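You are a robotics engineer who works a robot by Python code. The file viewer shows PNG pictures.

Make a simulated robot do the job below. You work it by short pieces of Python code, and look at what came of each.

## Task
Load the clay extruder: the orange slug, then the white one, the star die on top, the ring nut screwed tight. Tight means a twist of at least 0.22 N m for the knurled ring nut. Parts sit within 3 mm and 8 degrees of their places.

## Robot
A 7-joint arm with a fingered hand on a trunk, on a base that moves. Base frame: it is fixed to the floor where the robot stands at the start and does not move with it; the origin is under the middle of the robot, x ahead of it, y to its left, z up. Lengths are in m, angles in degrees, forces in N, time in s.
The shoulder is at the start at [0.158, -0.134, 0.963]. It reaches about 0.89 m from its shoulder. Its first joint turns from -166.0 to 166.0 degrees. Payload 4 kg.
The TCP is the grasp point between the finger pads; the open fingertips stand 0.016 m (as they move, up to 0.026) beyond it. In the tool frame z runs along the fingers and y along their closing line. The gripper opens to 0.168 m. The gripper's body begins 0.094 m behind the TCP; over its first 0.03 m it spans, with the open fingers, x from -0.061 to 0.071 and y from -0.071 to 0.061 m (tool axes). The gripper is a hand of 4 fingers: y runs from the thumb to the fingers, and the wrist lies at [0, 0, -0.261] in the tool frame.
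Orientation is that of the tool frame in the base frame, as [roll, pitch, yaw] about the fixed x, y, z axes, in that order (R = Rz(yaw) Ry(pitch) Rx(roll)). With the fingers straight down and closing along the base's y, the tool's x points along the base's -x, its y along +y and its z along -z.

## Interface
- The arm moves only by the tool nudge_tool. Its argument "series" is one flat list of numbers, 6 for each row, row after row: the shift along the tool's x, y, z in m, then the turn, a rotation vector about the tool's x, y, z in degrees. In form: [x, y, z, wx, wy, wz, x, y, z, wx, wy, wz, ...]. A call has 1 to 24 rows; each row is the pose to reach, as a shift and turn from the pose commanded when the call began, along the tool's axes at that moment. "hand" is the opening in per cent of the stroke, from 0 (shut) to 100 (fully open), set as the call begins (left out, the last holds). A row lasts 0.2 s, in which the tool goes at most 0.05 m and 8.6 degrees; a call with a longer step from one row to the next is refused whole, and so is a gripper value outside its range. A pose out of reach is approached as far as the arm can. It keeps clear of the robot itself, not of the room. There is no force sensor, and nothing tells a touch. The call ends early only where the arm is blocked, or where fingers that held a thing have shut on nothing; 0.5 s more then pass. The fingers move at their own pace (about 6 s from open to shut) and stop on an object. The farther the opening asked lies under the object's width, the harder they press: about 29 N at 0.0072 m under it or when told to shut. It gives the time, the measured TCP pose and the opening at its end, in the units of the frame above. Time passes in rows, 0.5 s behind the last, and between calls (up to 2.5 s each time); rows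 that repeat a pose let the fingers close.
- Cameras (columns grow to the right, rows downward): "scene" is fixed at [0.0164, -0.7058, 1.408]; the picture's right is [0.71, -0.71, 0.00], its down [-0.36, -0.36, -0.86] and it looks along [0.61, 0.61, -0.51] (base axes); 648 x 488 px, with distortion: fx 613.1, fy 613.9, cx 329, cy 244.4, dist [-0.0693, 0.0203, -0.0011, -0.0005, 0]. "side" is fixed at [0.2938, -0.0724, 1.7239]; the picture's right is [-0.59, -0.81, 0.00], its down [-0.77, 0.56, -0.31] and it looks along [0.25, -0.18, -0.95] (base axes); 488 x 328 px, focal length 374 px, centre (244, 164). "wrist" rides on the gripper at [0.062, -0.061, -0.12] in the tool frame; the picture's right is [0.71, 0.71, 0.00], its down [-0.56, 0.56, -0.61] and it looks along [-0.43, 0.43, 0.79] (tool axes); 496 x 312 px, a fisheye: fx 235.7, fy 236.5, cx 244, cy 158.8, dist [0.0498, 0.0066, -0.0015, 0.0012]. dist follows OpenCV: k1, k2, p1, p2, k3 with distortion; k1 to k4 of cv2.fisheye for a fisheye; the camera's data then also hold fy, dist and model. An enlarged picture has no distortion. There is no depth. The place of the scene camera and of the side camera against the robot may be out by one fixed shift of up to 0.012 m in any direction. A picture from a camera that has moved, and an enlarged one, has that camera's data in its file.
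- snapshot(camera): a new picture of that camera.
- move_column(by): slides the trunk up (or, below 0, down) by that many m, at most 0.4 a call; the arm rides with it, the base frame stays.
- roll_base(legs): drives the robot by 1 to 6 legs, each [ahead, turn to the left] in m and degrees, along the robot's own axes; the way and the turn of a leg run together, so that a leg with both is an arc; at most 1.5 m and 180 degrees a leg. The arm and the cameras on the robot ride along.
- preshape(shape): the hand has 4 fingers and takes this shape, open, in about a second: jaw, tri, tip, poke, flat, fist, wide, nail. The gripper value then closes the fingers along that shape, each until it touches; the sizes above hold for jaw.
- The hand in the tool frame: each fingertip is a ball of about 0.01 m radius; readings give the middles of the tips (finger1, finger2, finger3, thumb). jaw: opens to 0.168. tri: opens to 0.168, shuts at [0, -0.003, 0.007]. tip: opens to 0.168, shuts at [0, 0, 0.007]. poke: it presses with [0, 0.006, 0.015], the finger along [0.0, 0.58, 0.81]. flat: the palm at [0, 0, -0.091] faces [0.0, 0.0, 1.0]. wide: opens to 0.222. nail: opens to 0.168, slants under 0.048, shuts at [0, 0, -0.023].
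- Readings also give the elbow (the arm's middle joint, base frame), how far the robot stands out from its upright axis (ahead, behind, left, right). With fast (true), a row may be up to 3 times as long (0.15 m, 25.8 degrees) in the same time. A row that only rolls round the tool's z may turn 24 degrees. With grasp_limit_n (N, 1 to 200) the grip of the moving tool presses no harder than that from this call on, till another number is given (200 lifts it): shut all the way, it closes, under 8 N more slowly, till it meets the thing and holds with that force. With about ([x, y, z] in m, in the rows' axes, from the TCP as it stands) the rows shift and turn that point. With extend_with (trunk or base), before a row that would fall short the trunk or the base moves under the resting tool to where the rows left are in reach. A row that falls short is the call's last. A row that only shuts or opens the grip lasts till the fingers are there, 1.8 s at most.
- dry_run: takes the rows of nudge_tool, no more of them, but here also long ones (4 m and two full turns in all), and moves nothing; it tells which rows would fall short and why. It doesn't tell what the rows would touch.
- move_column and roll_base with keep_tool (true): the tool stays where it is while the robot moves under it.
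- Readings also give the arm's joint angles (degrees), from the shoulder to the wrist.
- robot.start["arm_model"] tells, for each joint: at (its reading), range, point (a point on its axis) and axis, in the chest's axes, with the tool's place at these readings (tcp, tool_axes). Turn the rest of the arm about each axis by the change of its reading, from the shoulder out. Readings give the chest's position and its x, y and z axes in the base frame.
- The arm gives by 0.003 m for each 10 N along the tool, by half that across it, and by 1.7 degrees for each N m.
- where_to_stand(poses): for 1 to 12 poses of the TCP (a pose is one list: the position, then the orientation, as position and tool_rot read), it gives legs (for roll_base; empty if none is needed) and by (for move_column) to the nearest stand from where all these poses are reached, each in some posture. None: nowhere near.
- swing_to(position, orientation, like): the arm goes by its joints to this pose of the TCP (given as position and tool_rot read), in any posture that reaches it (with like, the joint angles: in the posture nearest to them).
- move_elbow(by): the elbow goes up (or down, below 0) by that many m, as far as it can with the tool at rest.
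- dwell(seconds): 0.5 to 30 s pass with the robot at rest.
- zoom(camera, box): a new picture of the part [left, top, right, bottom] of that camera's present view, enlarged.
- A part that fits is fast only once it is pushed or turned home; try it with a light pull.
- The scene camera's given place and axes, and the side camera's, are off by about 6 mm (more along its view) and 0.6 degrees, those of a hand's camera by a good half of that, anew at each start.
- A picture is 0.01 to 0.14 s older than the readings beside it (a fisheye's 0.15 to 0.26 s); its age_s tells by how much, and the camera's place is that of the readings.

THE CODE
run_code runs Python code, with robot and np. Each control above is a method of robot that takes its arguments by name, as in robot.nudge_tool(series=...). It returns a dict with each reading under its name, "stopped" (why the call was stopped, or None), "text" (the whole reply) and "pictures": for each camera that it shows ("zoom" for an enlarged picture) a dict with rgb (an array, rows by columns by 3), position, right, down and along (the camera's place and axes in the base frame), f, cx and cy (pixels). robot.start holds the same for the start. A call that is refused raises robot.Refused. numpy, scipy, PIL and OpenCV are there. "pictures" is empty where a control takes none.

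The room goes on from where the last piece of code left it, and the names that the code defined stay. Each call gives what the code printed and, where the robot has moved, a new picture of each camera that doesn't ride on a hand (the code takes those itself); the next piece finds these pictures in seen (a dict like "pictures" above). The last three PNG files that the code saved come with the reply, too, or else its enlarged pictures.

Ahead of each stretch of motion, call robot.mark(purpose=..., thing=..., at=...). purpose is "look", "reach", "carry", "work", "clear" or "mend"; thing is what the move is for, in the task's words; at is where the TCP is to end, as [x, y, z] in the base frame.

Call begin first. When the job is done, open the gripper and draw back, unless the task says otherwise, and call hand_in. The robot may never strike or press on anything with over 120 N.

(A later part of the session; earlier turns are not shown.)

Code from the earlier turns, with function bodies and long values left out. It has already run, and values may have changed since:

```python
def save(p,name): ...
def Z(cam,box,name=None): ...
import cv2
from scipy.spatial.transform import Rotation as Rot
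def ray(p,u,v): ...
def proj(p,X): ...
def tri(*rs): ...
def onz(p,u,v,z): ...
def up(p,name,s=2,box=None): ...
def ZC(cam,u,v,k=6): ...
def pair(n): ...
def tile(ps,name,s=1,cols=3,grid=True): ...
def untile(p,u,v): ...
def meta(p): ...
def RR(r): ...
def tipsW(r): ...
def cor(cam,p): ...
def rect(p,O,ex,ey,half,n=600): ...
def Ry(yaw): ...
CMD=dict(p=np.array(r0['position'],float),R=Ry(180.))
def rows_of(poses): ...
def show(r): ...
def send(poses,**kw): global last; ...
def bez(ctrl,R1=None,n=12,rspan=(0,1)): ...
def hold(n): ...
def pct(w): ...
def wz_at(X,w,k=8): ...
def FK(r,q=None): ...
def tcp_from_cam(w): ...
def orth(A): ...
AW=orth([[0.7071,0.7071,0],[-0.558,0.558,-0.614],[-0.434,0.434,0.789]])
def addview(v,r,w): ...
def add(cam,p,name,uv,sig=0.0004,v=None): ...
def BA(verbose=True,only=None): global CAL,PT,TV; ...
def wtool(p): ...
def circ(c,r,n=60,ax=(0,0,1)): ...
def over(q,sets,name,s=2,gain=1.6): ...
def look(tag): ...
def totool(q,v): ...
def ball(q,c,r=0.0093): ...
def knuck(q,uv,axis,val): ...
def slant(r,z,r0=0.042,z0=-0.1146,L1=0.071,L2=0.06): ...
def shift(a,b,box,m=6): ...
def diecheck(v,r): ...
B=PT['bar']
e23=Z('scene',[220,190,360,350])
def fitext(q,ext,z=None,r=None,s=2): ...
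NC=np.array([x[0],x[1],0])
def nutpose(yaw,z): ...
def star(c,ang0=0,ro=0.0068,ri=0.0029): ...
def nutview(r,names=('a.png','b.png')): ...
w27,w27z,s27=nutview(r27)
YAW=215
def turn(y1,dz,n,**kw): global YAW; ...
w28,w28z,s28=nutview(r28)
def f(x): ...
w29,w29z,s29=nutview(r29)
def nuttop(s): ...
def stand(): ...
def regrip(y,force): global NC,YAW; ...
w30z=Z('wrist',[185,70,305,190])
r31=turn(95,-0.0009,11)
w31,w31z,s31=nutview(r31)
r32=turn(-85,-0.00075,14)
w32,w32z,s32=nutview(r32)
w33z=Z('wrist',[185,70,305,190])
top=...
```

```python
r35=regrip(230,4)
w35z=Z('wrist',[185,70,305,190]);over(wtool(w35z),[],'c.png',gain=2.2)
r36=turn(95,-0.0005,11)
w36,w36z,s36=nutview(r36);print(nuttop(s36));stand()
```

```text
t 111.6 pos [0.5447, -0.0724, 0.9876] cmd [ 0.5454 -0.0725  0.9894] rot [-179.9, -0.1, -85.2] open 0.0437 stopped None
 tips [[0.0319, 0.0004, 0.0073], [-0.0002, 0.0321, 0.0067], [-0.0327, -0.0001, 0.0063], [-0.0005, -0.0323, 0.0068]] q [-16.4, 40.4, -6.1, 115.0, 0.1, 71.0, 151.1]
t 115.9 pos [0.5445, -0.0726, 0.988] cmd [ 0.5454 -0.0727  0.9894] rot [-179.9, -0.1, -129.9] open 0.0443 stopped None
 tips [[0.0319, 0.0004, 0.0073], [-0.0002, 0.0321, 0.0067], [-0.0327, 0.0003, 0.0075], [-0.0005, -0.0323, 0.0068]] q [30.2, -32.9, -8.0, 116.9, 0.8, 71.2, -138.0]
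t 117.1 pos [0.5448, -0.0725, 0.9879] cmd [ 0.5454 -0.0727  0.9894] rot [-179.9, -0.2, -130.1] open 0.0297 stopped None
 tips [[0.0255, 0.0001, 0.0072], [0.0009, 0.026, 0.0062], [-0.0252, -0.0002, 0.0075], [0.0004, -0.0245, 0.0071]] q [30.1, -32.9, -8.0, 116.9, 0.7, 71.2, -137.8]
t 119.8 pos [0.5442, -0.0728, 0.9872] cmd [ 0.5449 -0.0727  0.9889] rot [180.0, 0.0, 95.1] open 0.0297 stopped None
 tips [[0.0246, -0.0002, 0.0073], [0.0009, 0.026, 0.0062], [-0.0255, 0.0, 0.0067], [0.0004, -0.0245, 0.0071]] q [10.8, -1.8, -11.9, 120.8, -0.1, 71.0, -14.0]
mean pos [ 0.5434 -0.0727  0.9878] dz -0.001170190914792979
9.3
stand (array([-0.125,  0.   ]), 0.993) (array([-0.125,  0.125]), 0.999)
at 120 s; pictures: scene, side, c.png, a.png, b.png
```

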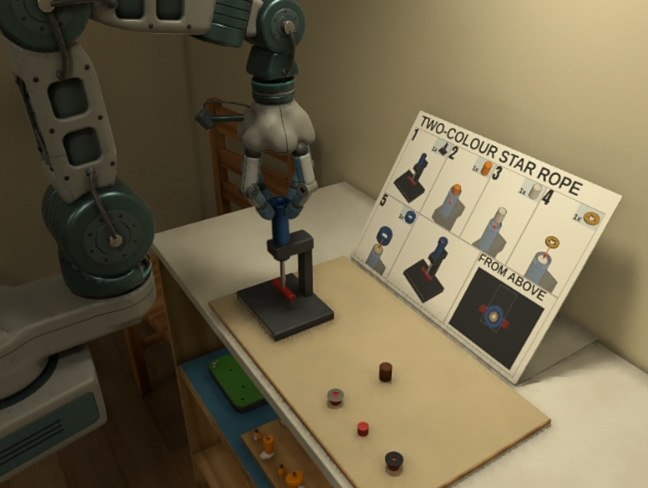

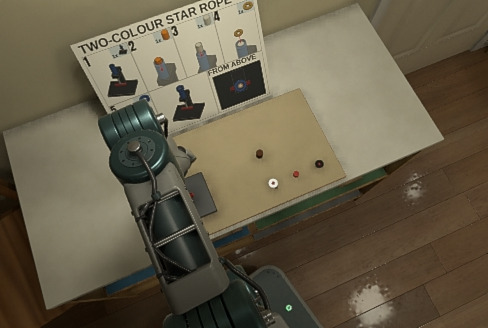

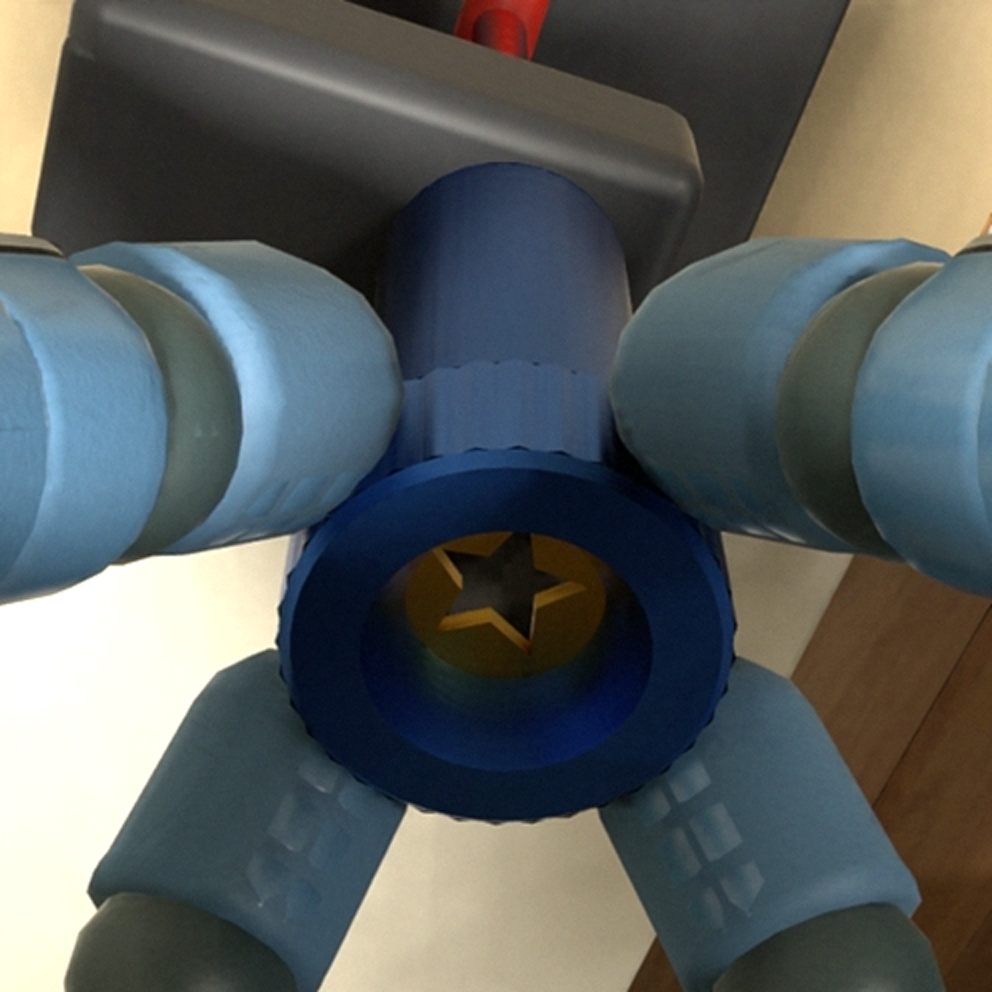

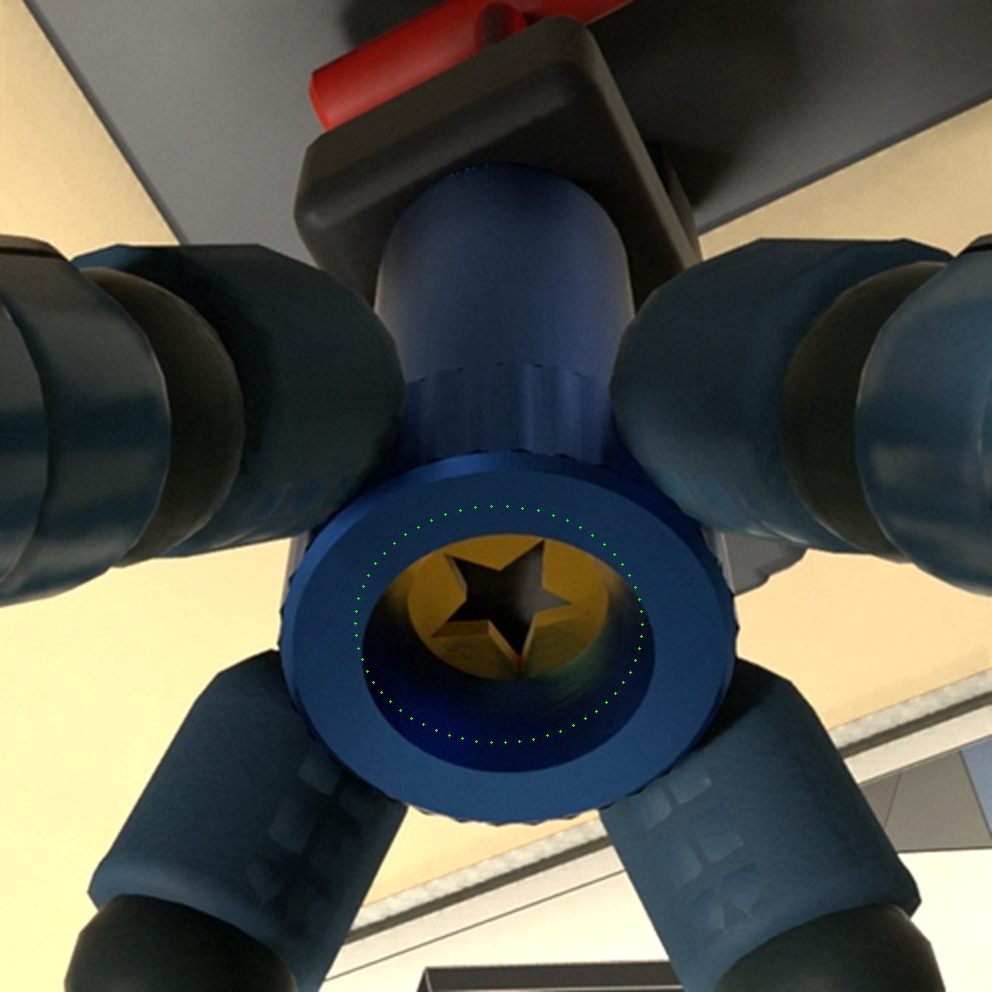

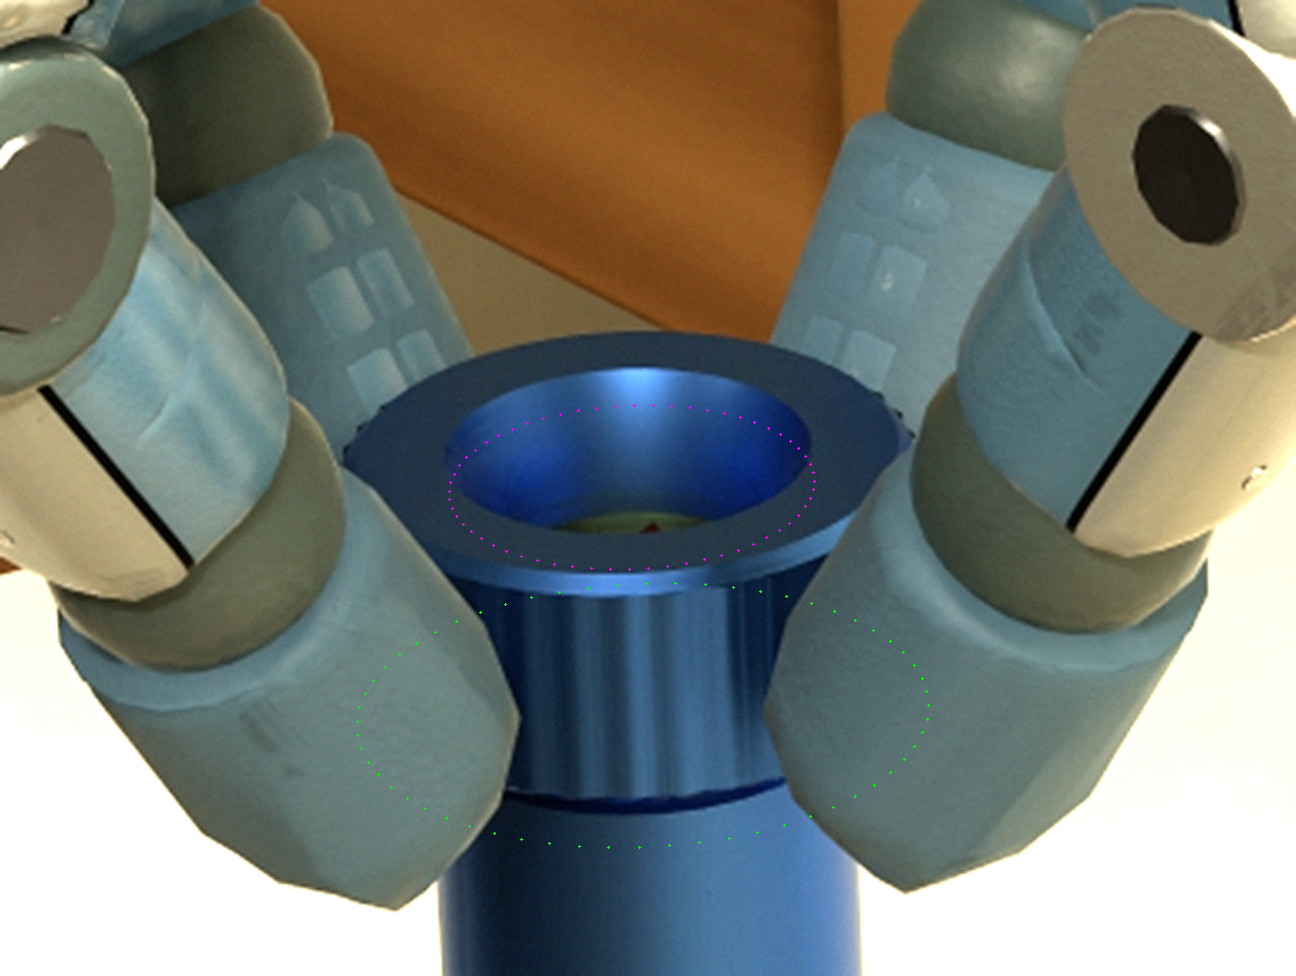

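```python
def knurl(wz):
    G=cv2.cvtColor(np.asarray(wz['rgb']).astype(np.uint8),cv2.COLOR_RGB2GRAY).astype(np.float32)
    us=np.arange(212,296);ys=[]
    for u in us:
        col=G[396:420,u];lo=col[:3].mean();hi=col[-3:].mean();ys.append(396+np.sum(np.clip((hi-col)/(hi-lo),0,1)))
    ys=np.array(ys);pf=np.polyfit(us,ys,2);uc=-pf[1]/2/pf[0];res=ys-np.polyval(pf,us)
    a=np.degrees(np.arcsin((us-uc)/107.0))
    best=max((abs(np.sum(res*np.exp(2j*np.pi*a/P))),P) for P in np.arange(6,14,0.1))
    return round(best[1],1),round(np.angle(np.sum(res*np.exp(2j*np.pi*a/9)))/2/np.pi*9,2)
def lag(r,w):
    v=np.array([r['tool_rot'][2],FK(r)[1][2],Rot.from_matrix(orth([w['right'],w['down'],w['along']]).T@AW).as_euler('xyz',degrees=True)[2]])
    v=(v-YAW+180)%360-180;return v,round(v.mean(),2)
print(knurl(w35z),knurl(w36z),lag(r36,w36))
HIST=[]
def step(d,n,**kw):
    r=turn(YAW-d,-d/360*0.0015,n,**kw)
    w,wz,s=nutview(r);HIST.append((YAW,r,w,wz,s));print('yaw',YAW,'top',nuttop(s),'knurl',knurl(wz),'lag',lag(r,w));stand()
step(25,4)
```

```text
(np.float64(9.9), np.float64(-2.62)) (np.float64(10.0), np.float64(-2.43)) (array([0.1   , 0.0989, 0.0472]), np.float64(0.08))
t 120.9 pos [0.5424, -0.0727, 0.9879] cmd [ 0.5448 -0.0726  0.9888] rot [-180.0, -0.1, 70.1] open 0.0292 stopped None
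 tips [[0.0246, -0.0002, 0.0073], [0.001, 0.0259, 0.0072], [-0.0255, 0.0, 0.0067], [0.0004, -0.0245, 0.0071]] q [6.9, 4.5, -11.7, 120.6, 0.0, 71.1, 8.5]
mean pos [ 0.543  -0.0724  0.9877] dz -0.0011450909110223284
yaw 70 top 9.2 knurl (np.float64(9.9), np.float64(-2.04)) lag (array([0.1   , 0.1043, 0.1127]), np.float64(0.11))
stand (array([-0.125,  0.   ]), 0.99) (array([-0.125,  0.125]), 0.999)
at 121 s; pictures: scene, side, a.png, b.png
```

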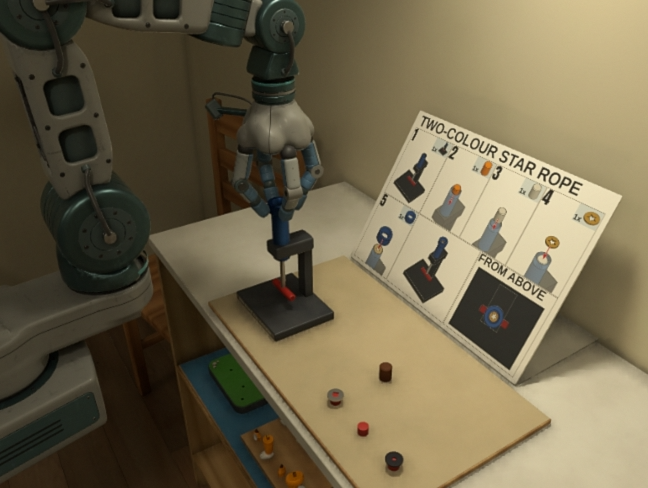

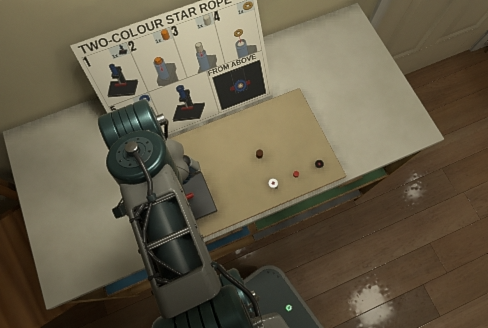

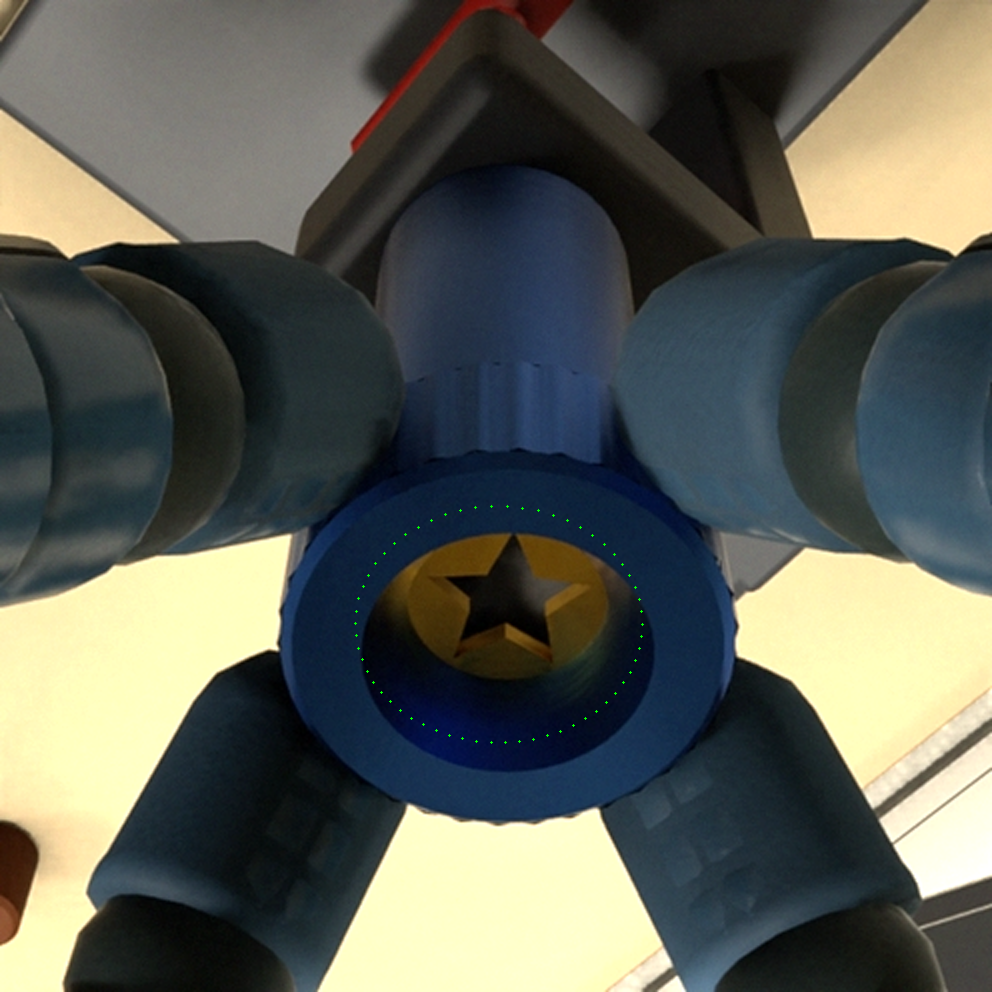

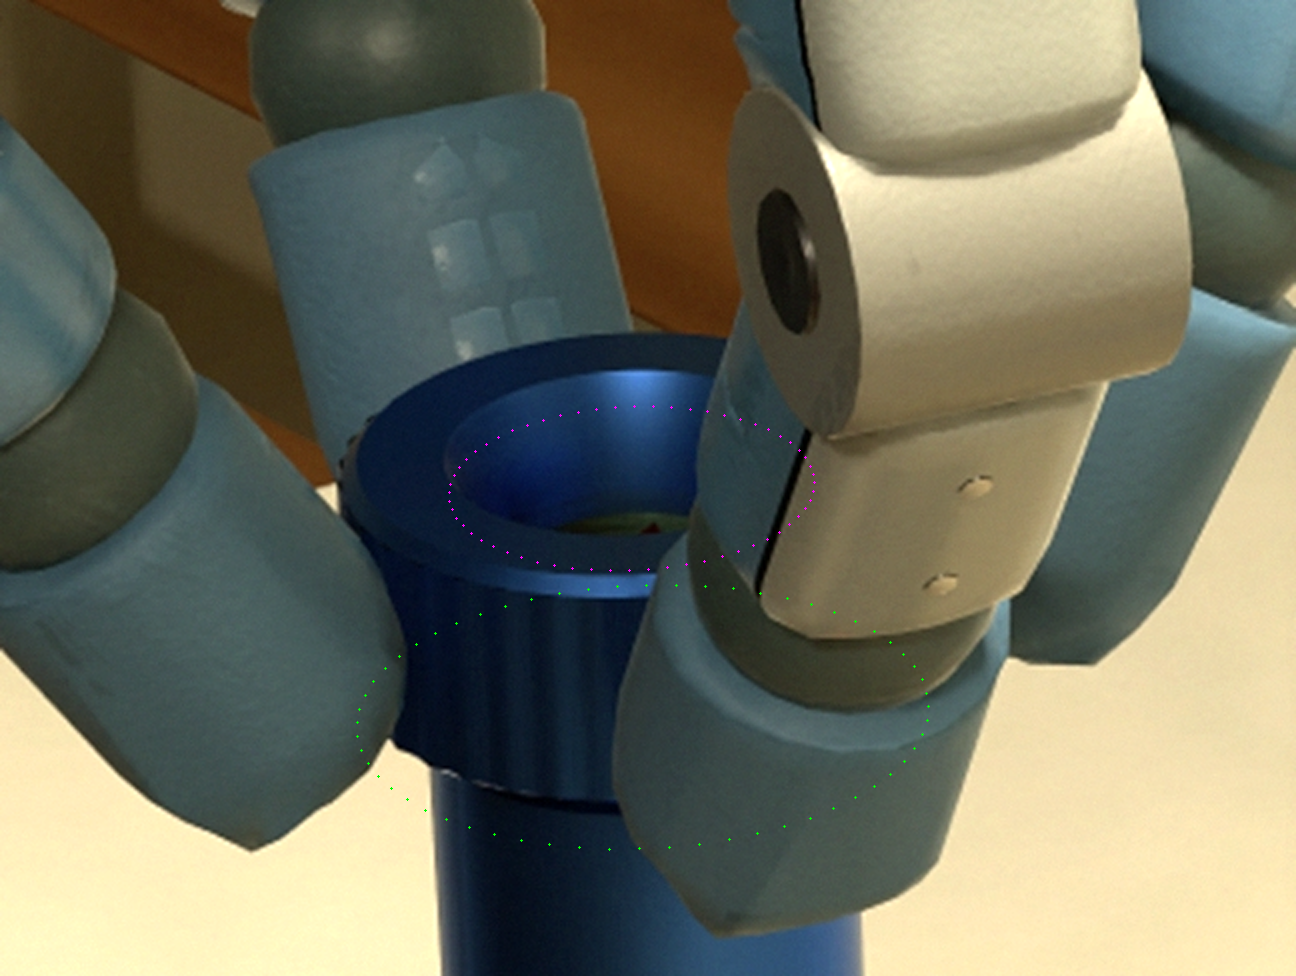

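```python
step(25,4)
```

```text
t 122.1 pos [0.5423, -0.0727, 0.9876] cmd [ 0.5449 -0.0725  0.9887] rot [-179.8, 0.0, 45.0] open 0.0296 stopped None
 tips [[0.0261, 0.0002, 0.0065], [0.001, 0.0259, 0.0072], [-0.0255, 0.0, 0.0067], [0.0004, -0.0245, 0.0071]] q [3.0, 11.0, -11.3, 120.2, -0.2, 71.2, 31.3]
mean pos [ 0.5424 -0.0726  0.9878] dz -0.0009760028105063601
yaw 45 top 7.05 knurl (np.float64(9.9), np.float64(-0.57)) lag (array([ 0.    , -0.1064, -0.0206]), np.float64(-0.04))
stand (array([-0.25,  0.  ]), 0.991) (array([-0.125,  0.125]), 0.999)
at 122 s; pictures: scene, side, a.png, b.png
```

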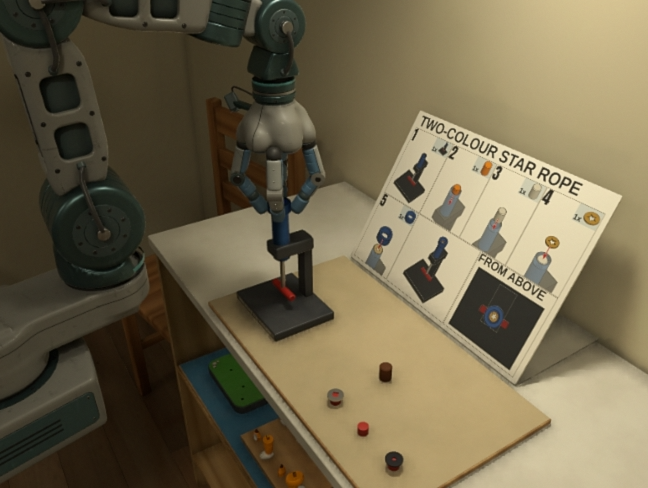

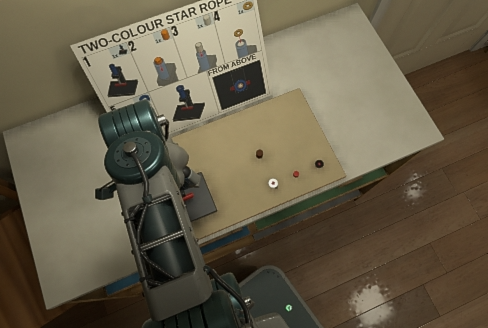

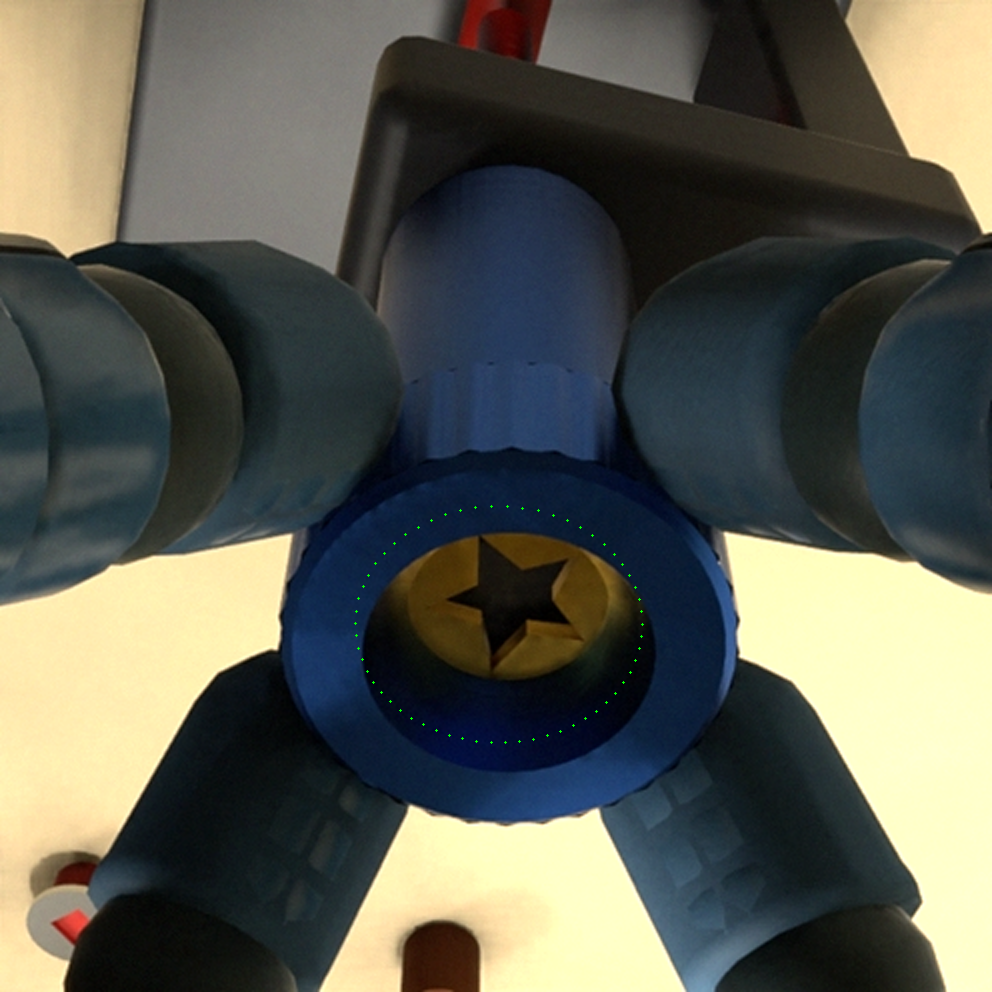

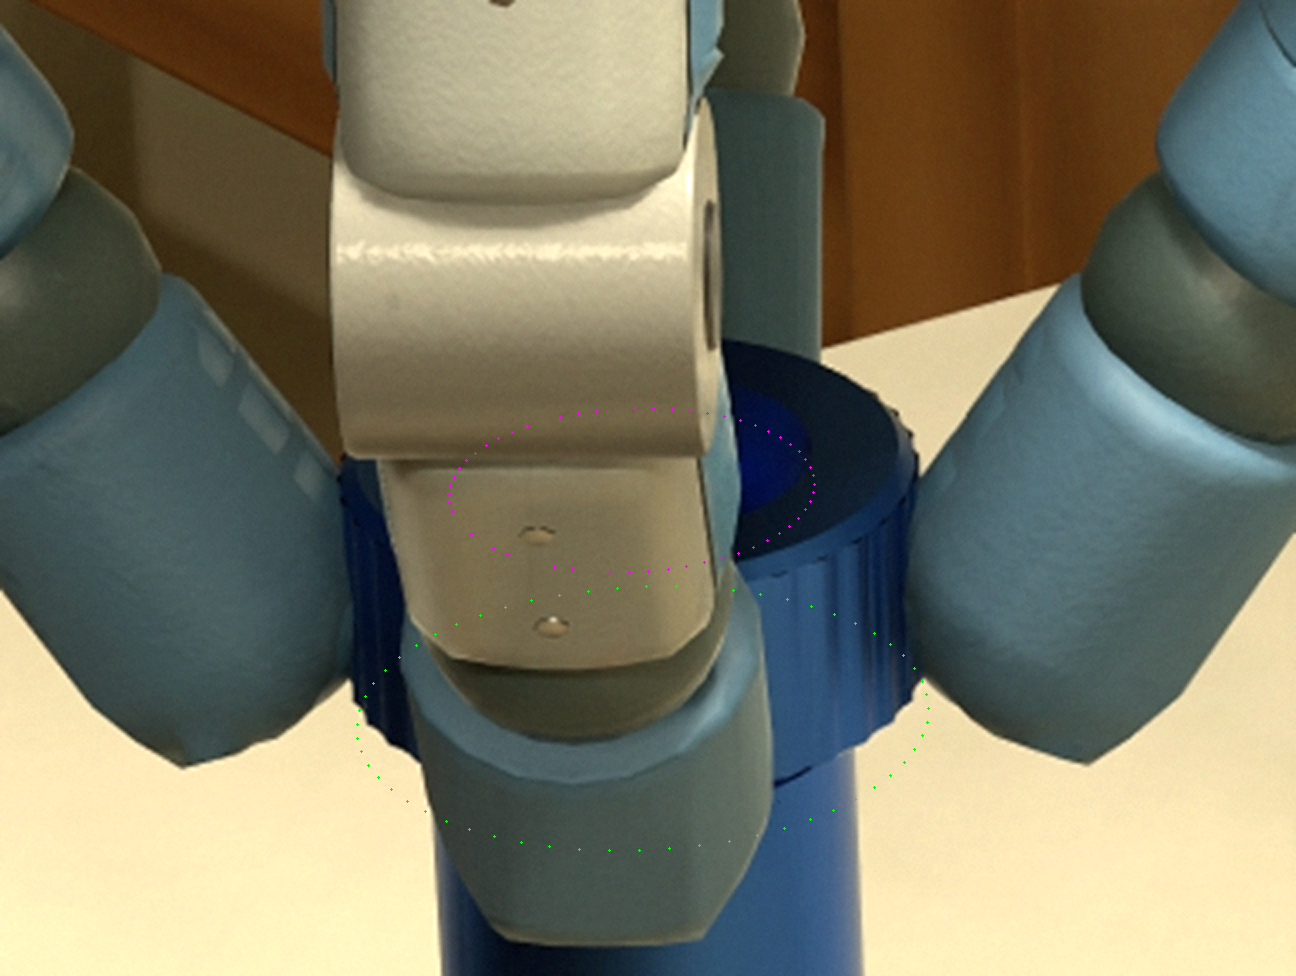

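```python
step(8,4,hand=0,grasp_limit_n=15)
```

```text
t 123.3 pos [0.5439, -0.0708, 0.987] cmd [ 0.5449 -0.0724  0.9887] rot [179.9, 0.1, 37.5] open 0.0302 stopped None
 tips [[0.0251, -0.0008, 0.0056], [-0.0009, 0.0247, 0.0066], [-0.0242, 0.0, 0.0074], [-0.0002, -0.0244, 0.0063]] q [1.7, 12.7, -11.3, 120.3, 0.2, 71.0, 37.9]
mean pos [ 0.5428 -0.0712  0.9872] dz -0.001494630587335788
yaw 37 top 10.85 knurl (np.float64(10.0), np.float64(-1.03)) lag (array([0.5   , 0.5152, 0.5336]), np.float64(0.52))
stand (array([-0.25,  0.  ]), 0.993) (array([-0.125,  0.125]), 0.999)
at 123 s; pictures: scene, side, a.png, b.png
```

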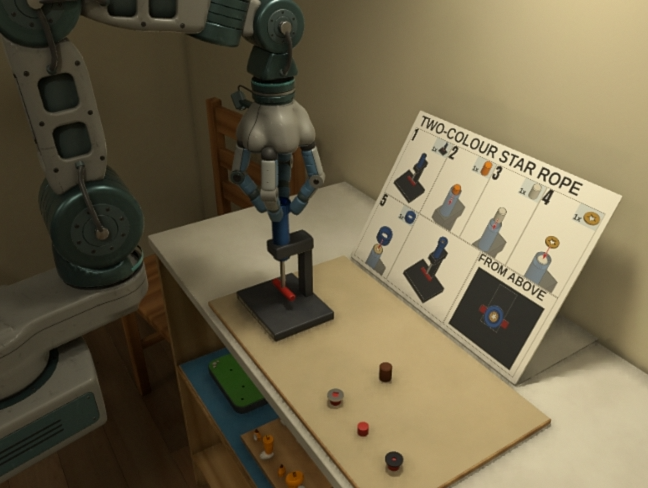

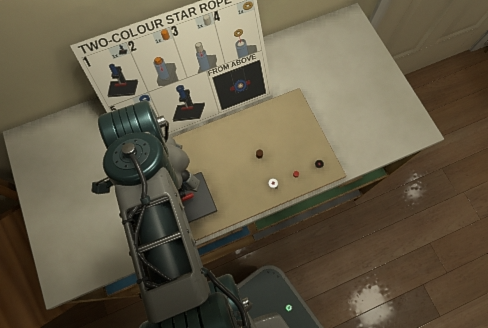

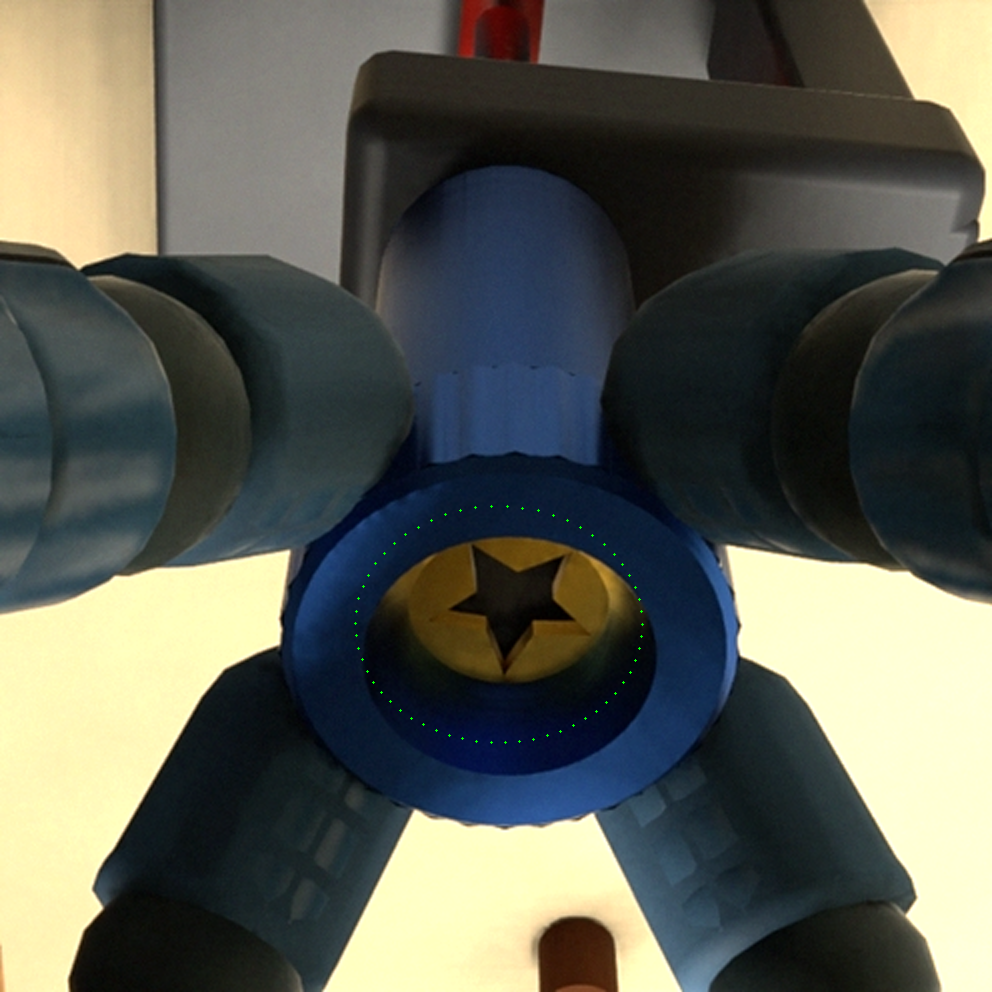

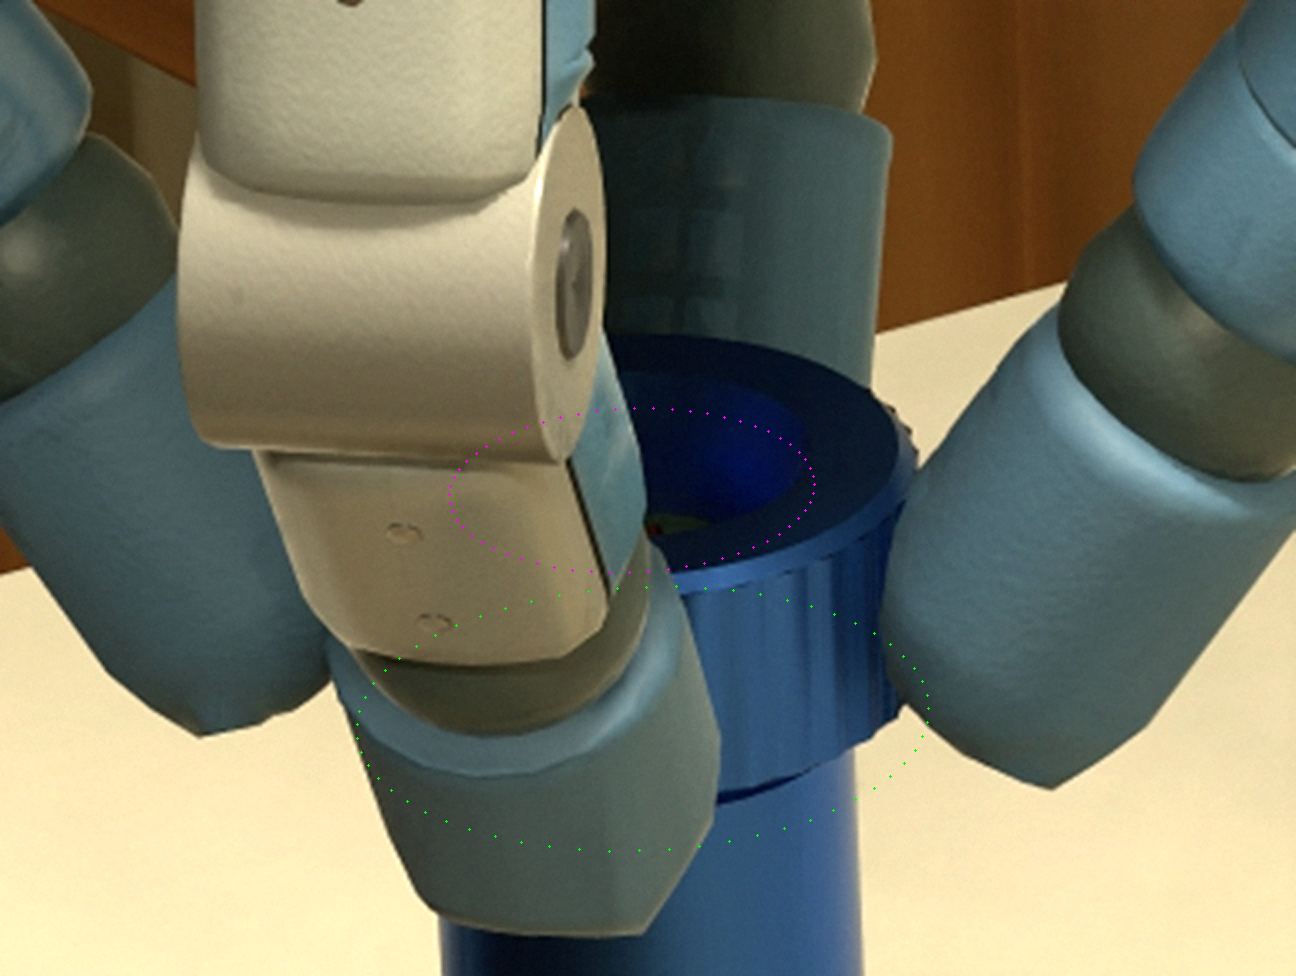

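```python
step(5,3)
```

```text
t 124.8 pos [0.5439, -0.0707, 0.9872] cmd [ 0.5449 -0.0724  0.9887] rot [179.9, 0.2, 32.3] open 0.0302 stopped None
 tips [[0.0251, -0.0008, 0.0056], [-0.0009, 0.0247, 0.0066], [-0.0242, 0.0, 0.0074], [-0.0002, -0.0244, 0.0063]] q [0.8, 13.9, -11.1, 120.1, 0.6, 71.1, 42.5]
mean pos [ 0.5427 -0.0713  0.9871] dz -0.0015934201384192326
yaw 32 top 9.1 knurl (np.float64(9.9), np.float64(-0.9)) lag (array([0.3   , 0.2367, 0.2686]), np.float64(0.27))
stand (array([-0.25,  0.  ]), 0.993) (array([-0.125,  0.125]), 0.999)
at 125 s; pictures: scene, side, a.png, b.png
```

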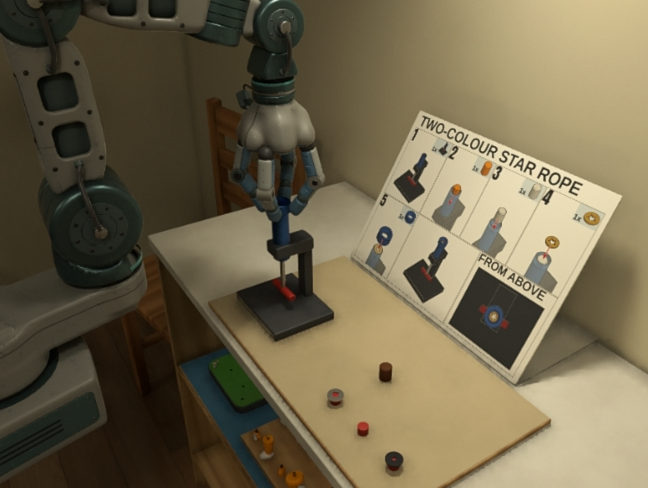

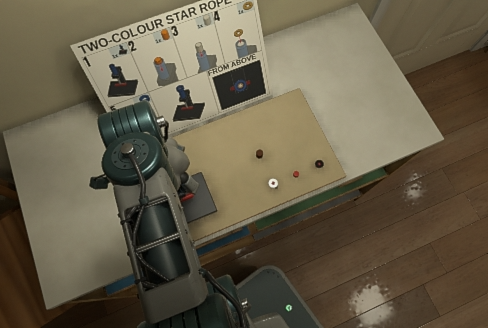

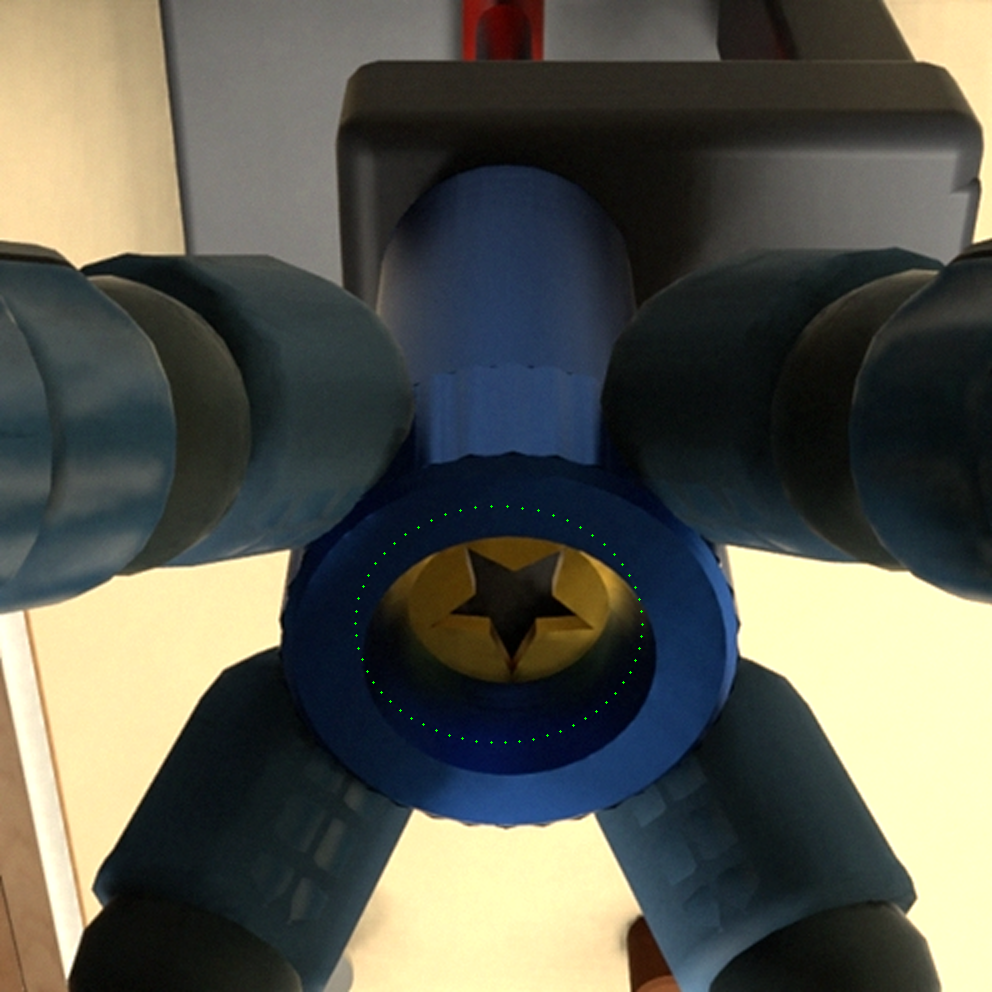

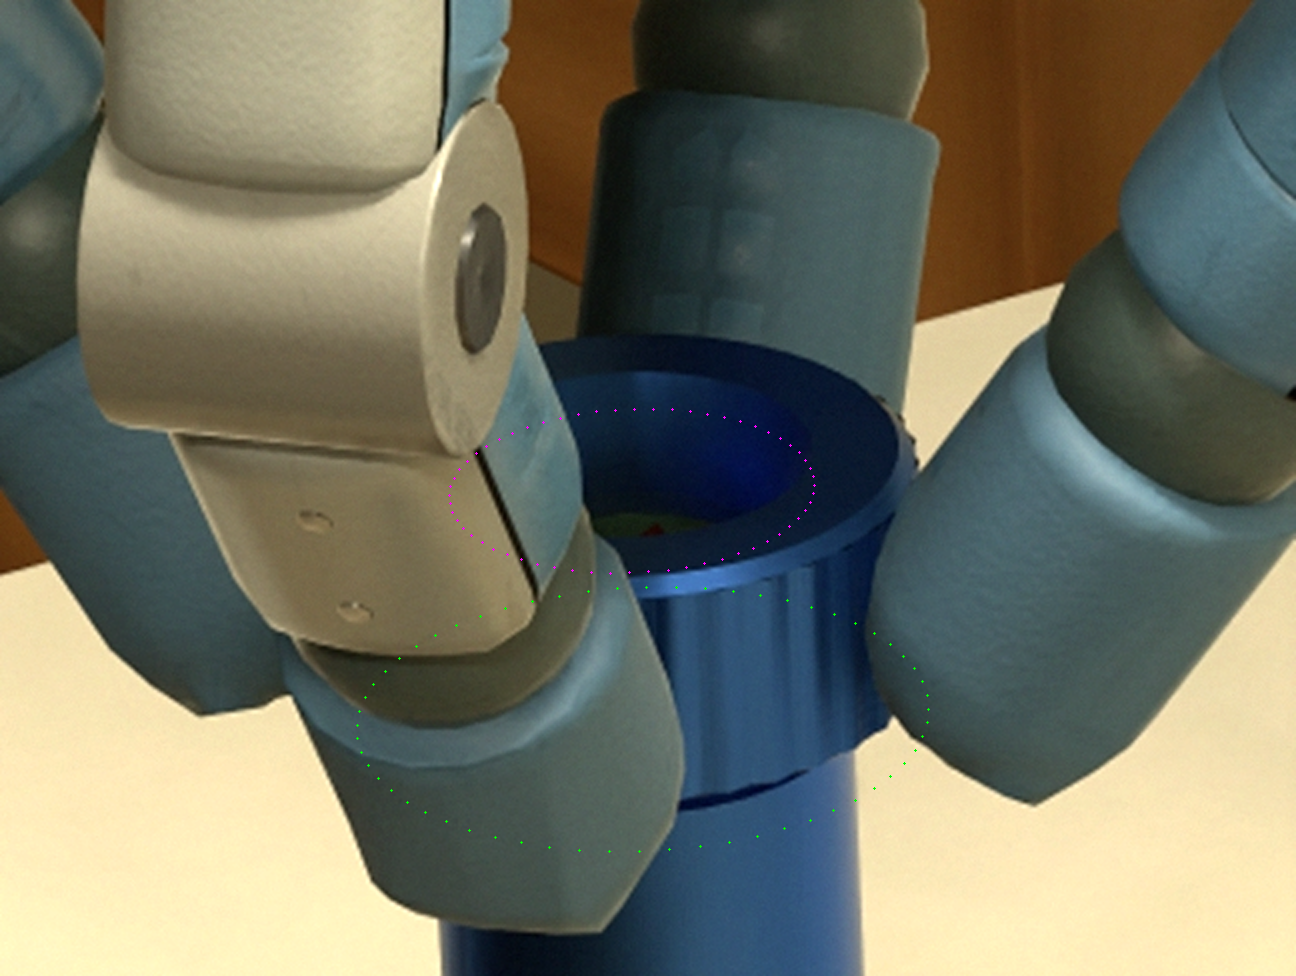

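```python
step(15,5)
```

```text
t 126.1 pos [0.5438, -0.0705, 0.9872] cmd [ 0.545  -0.0723  0.9886] rot [180.0, 0.0, 17.9] open 0.0301 stopped None
 tips [[0.0251, -0.0008, 0.0056], [-0.0009, 0.0247, 0.0066], [-0.0242, 0.0, 0.0074], [-0.0002, -0.0244, 0.0063]] q [-1.3, 17.6, -10.8, 119.8, 0.1, 71.0, 55.8]
mean pos [ 0.5432 -0.0713  0.9871] dz -0.0014639734600196963
yaw 17 top 9.1 knurl (np.float64(10.0), np.float64(1.97)) lag (array([0.9   , 0.8097, 0.8264]), np.float64(0.85))
stand (array([-0.25,  0.  ]), 0.993) (array([-0.125,  0.125]), 0.999)
at 126 s; pictures: scene, side, a.png, b.png
```

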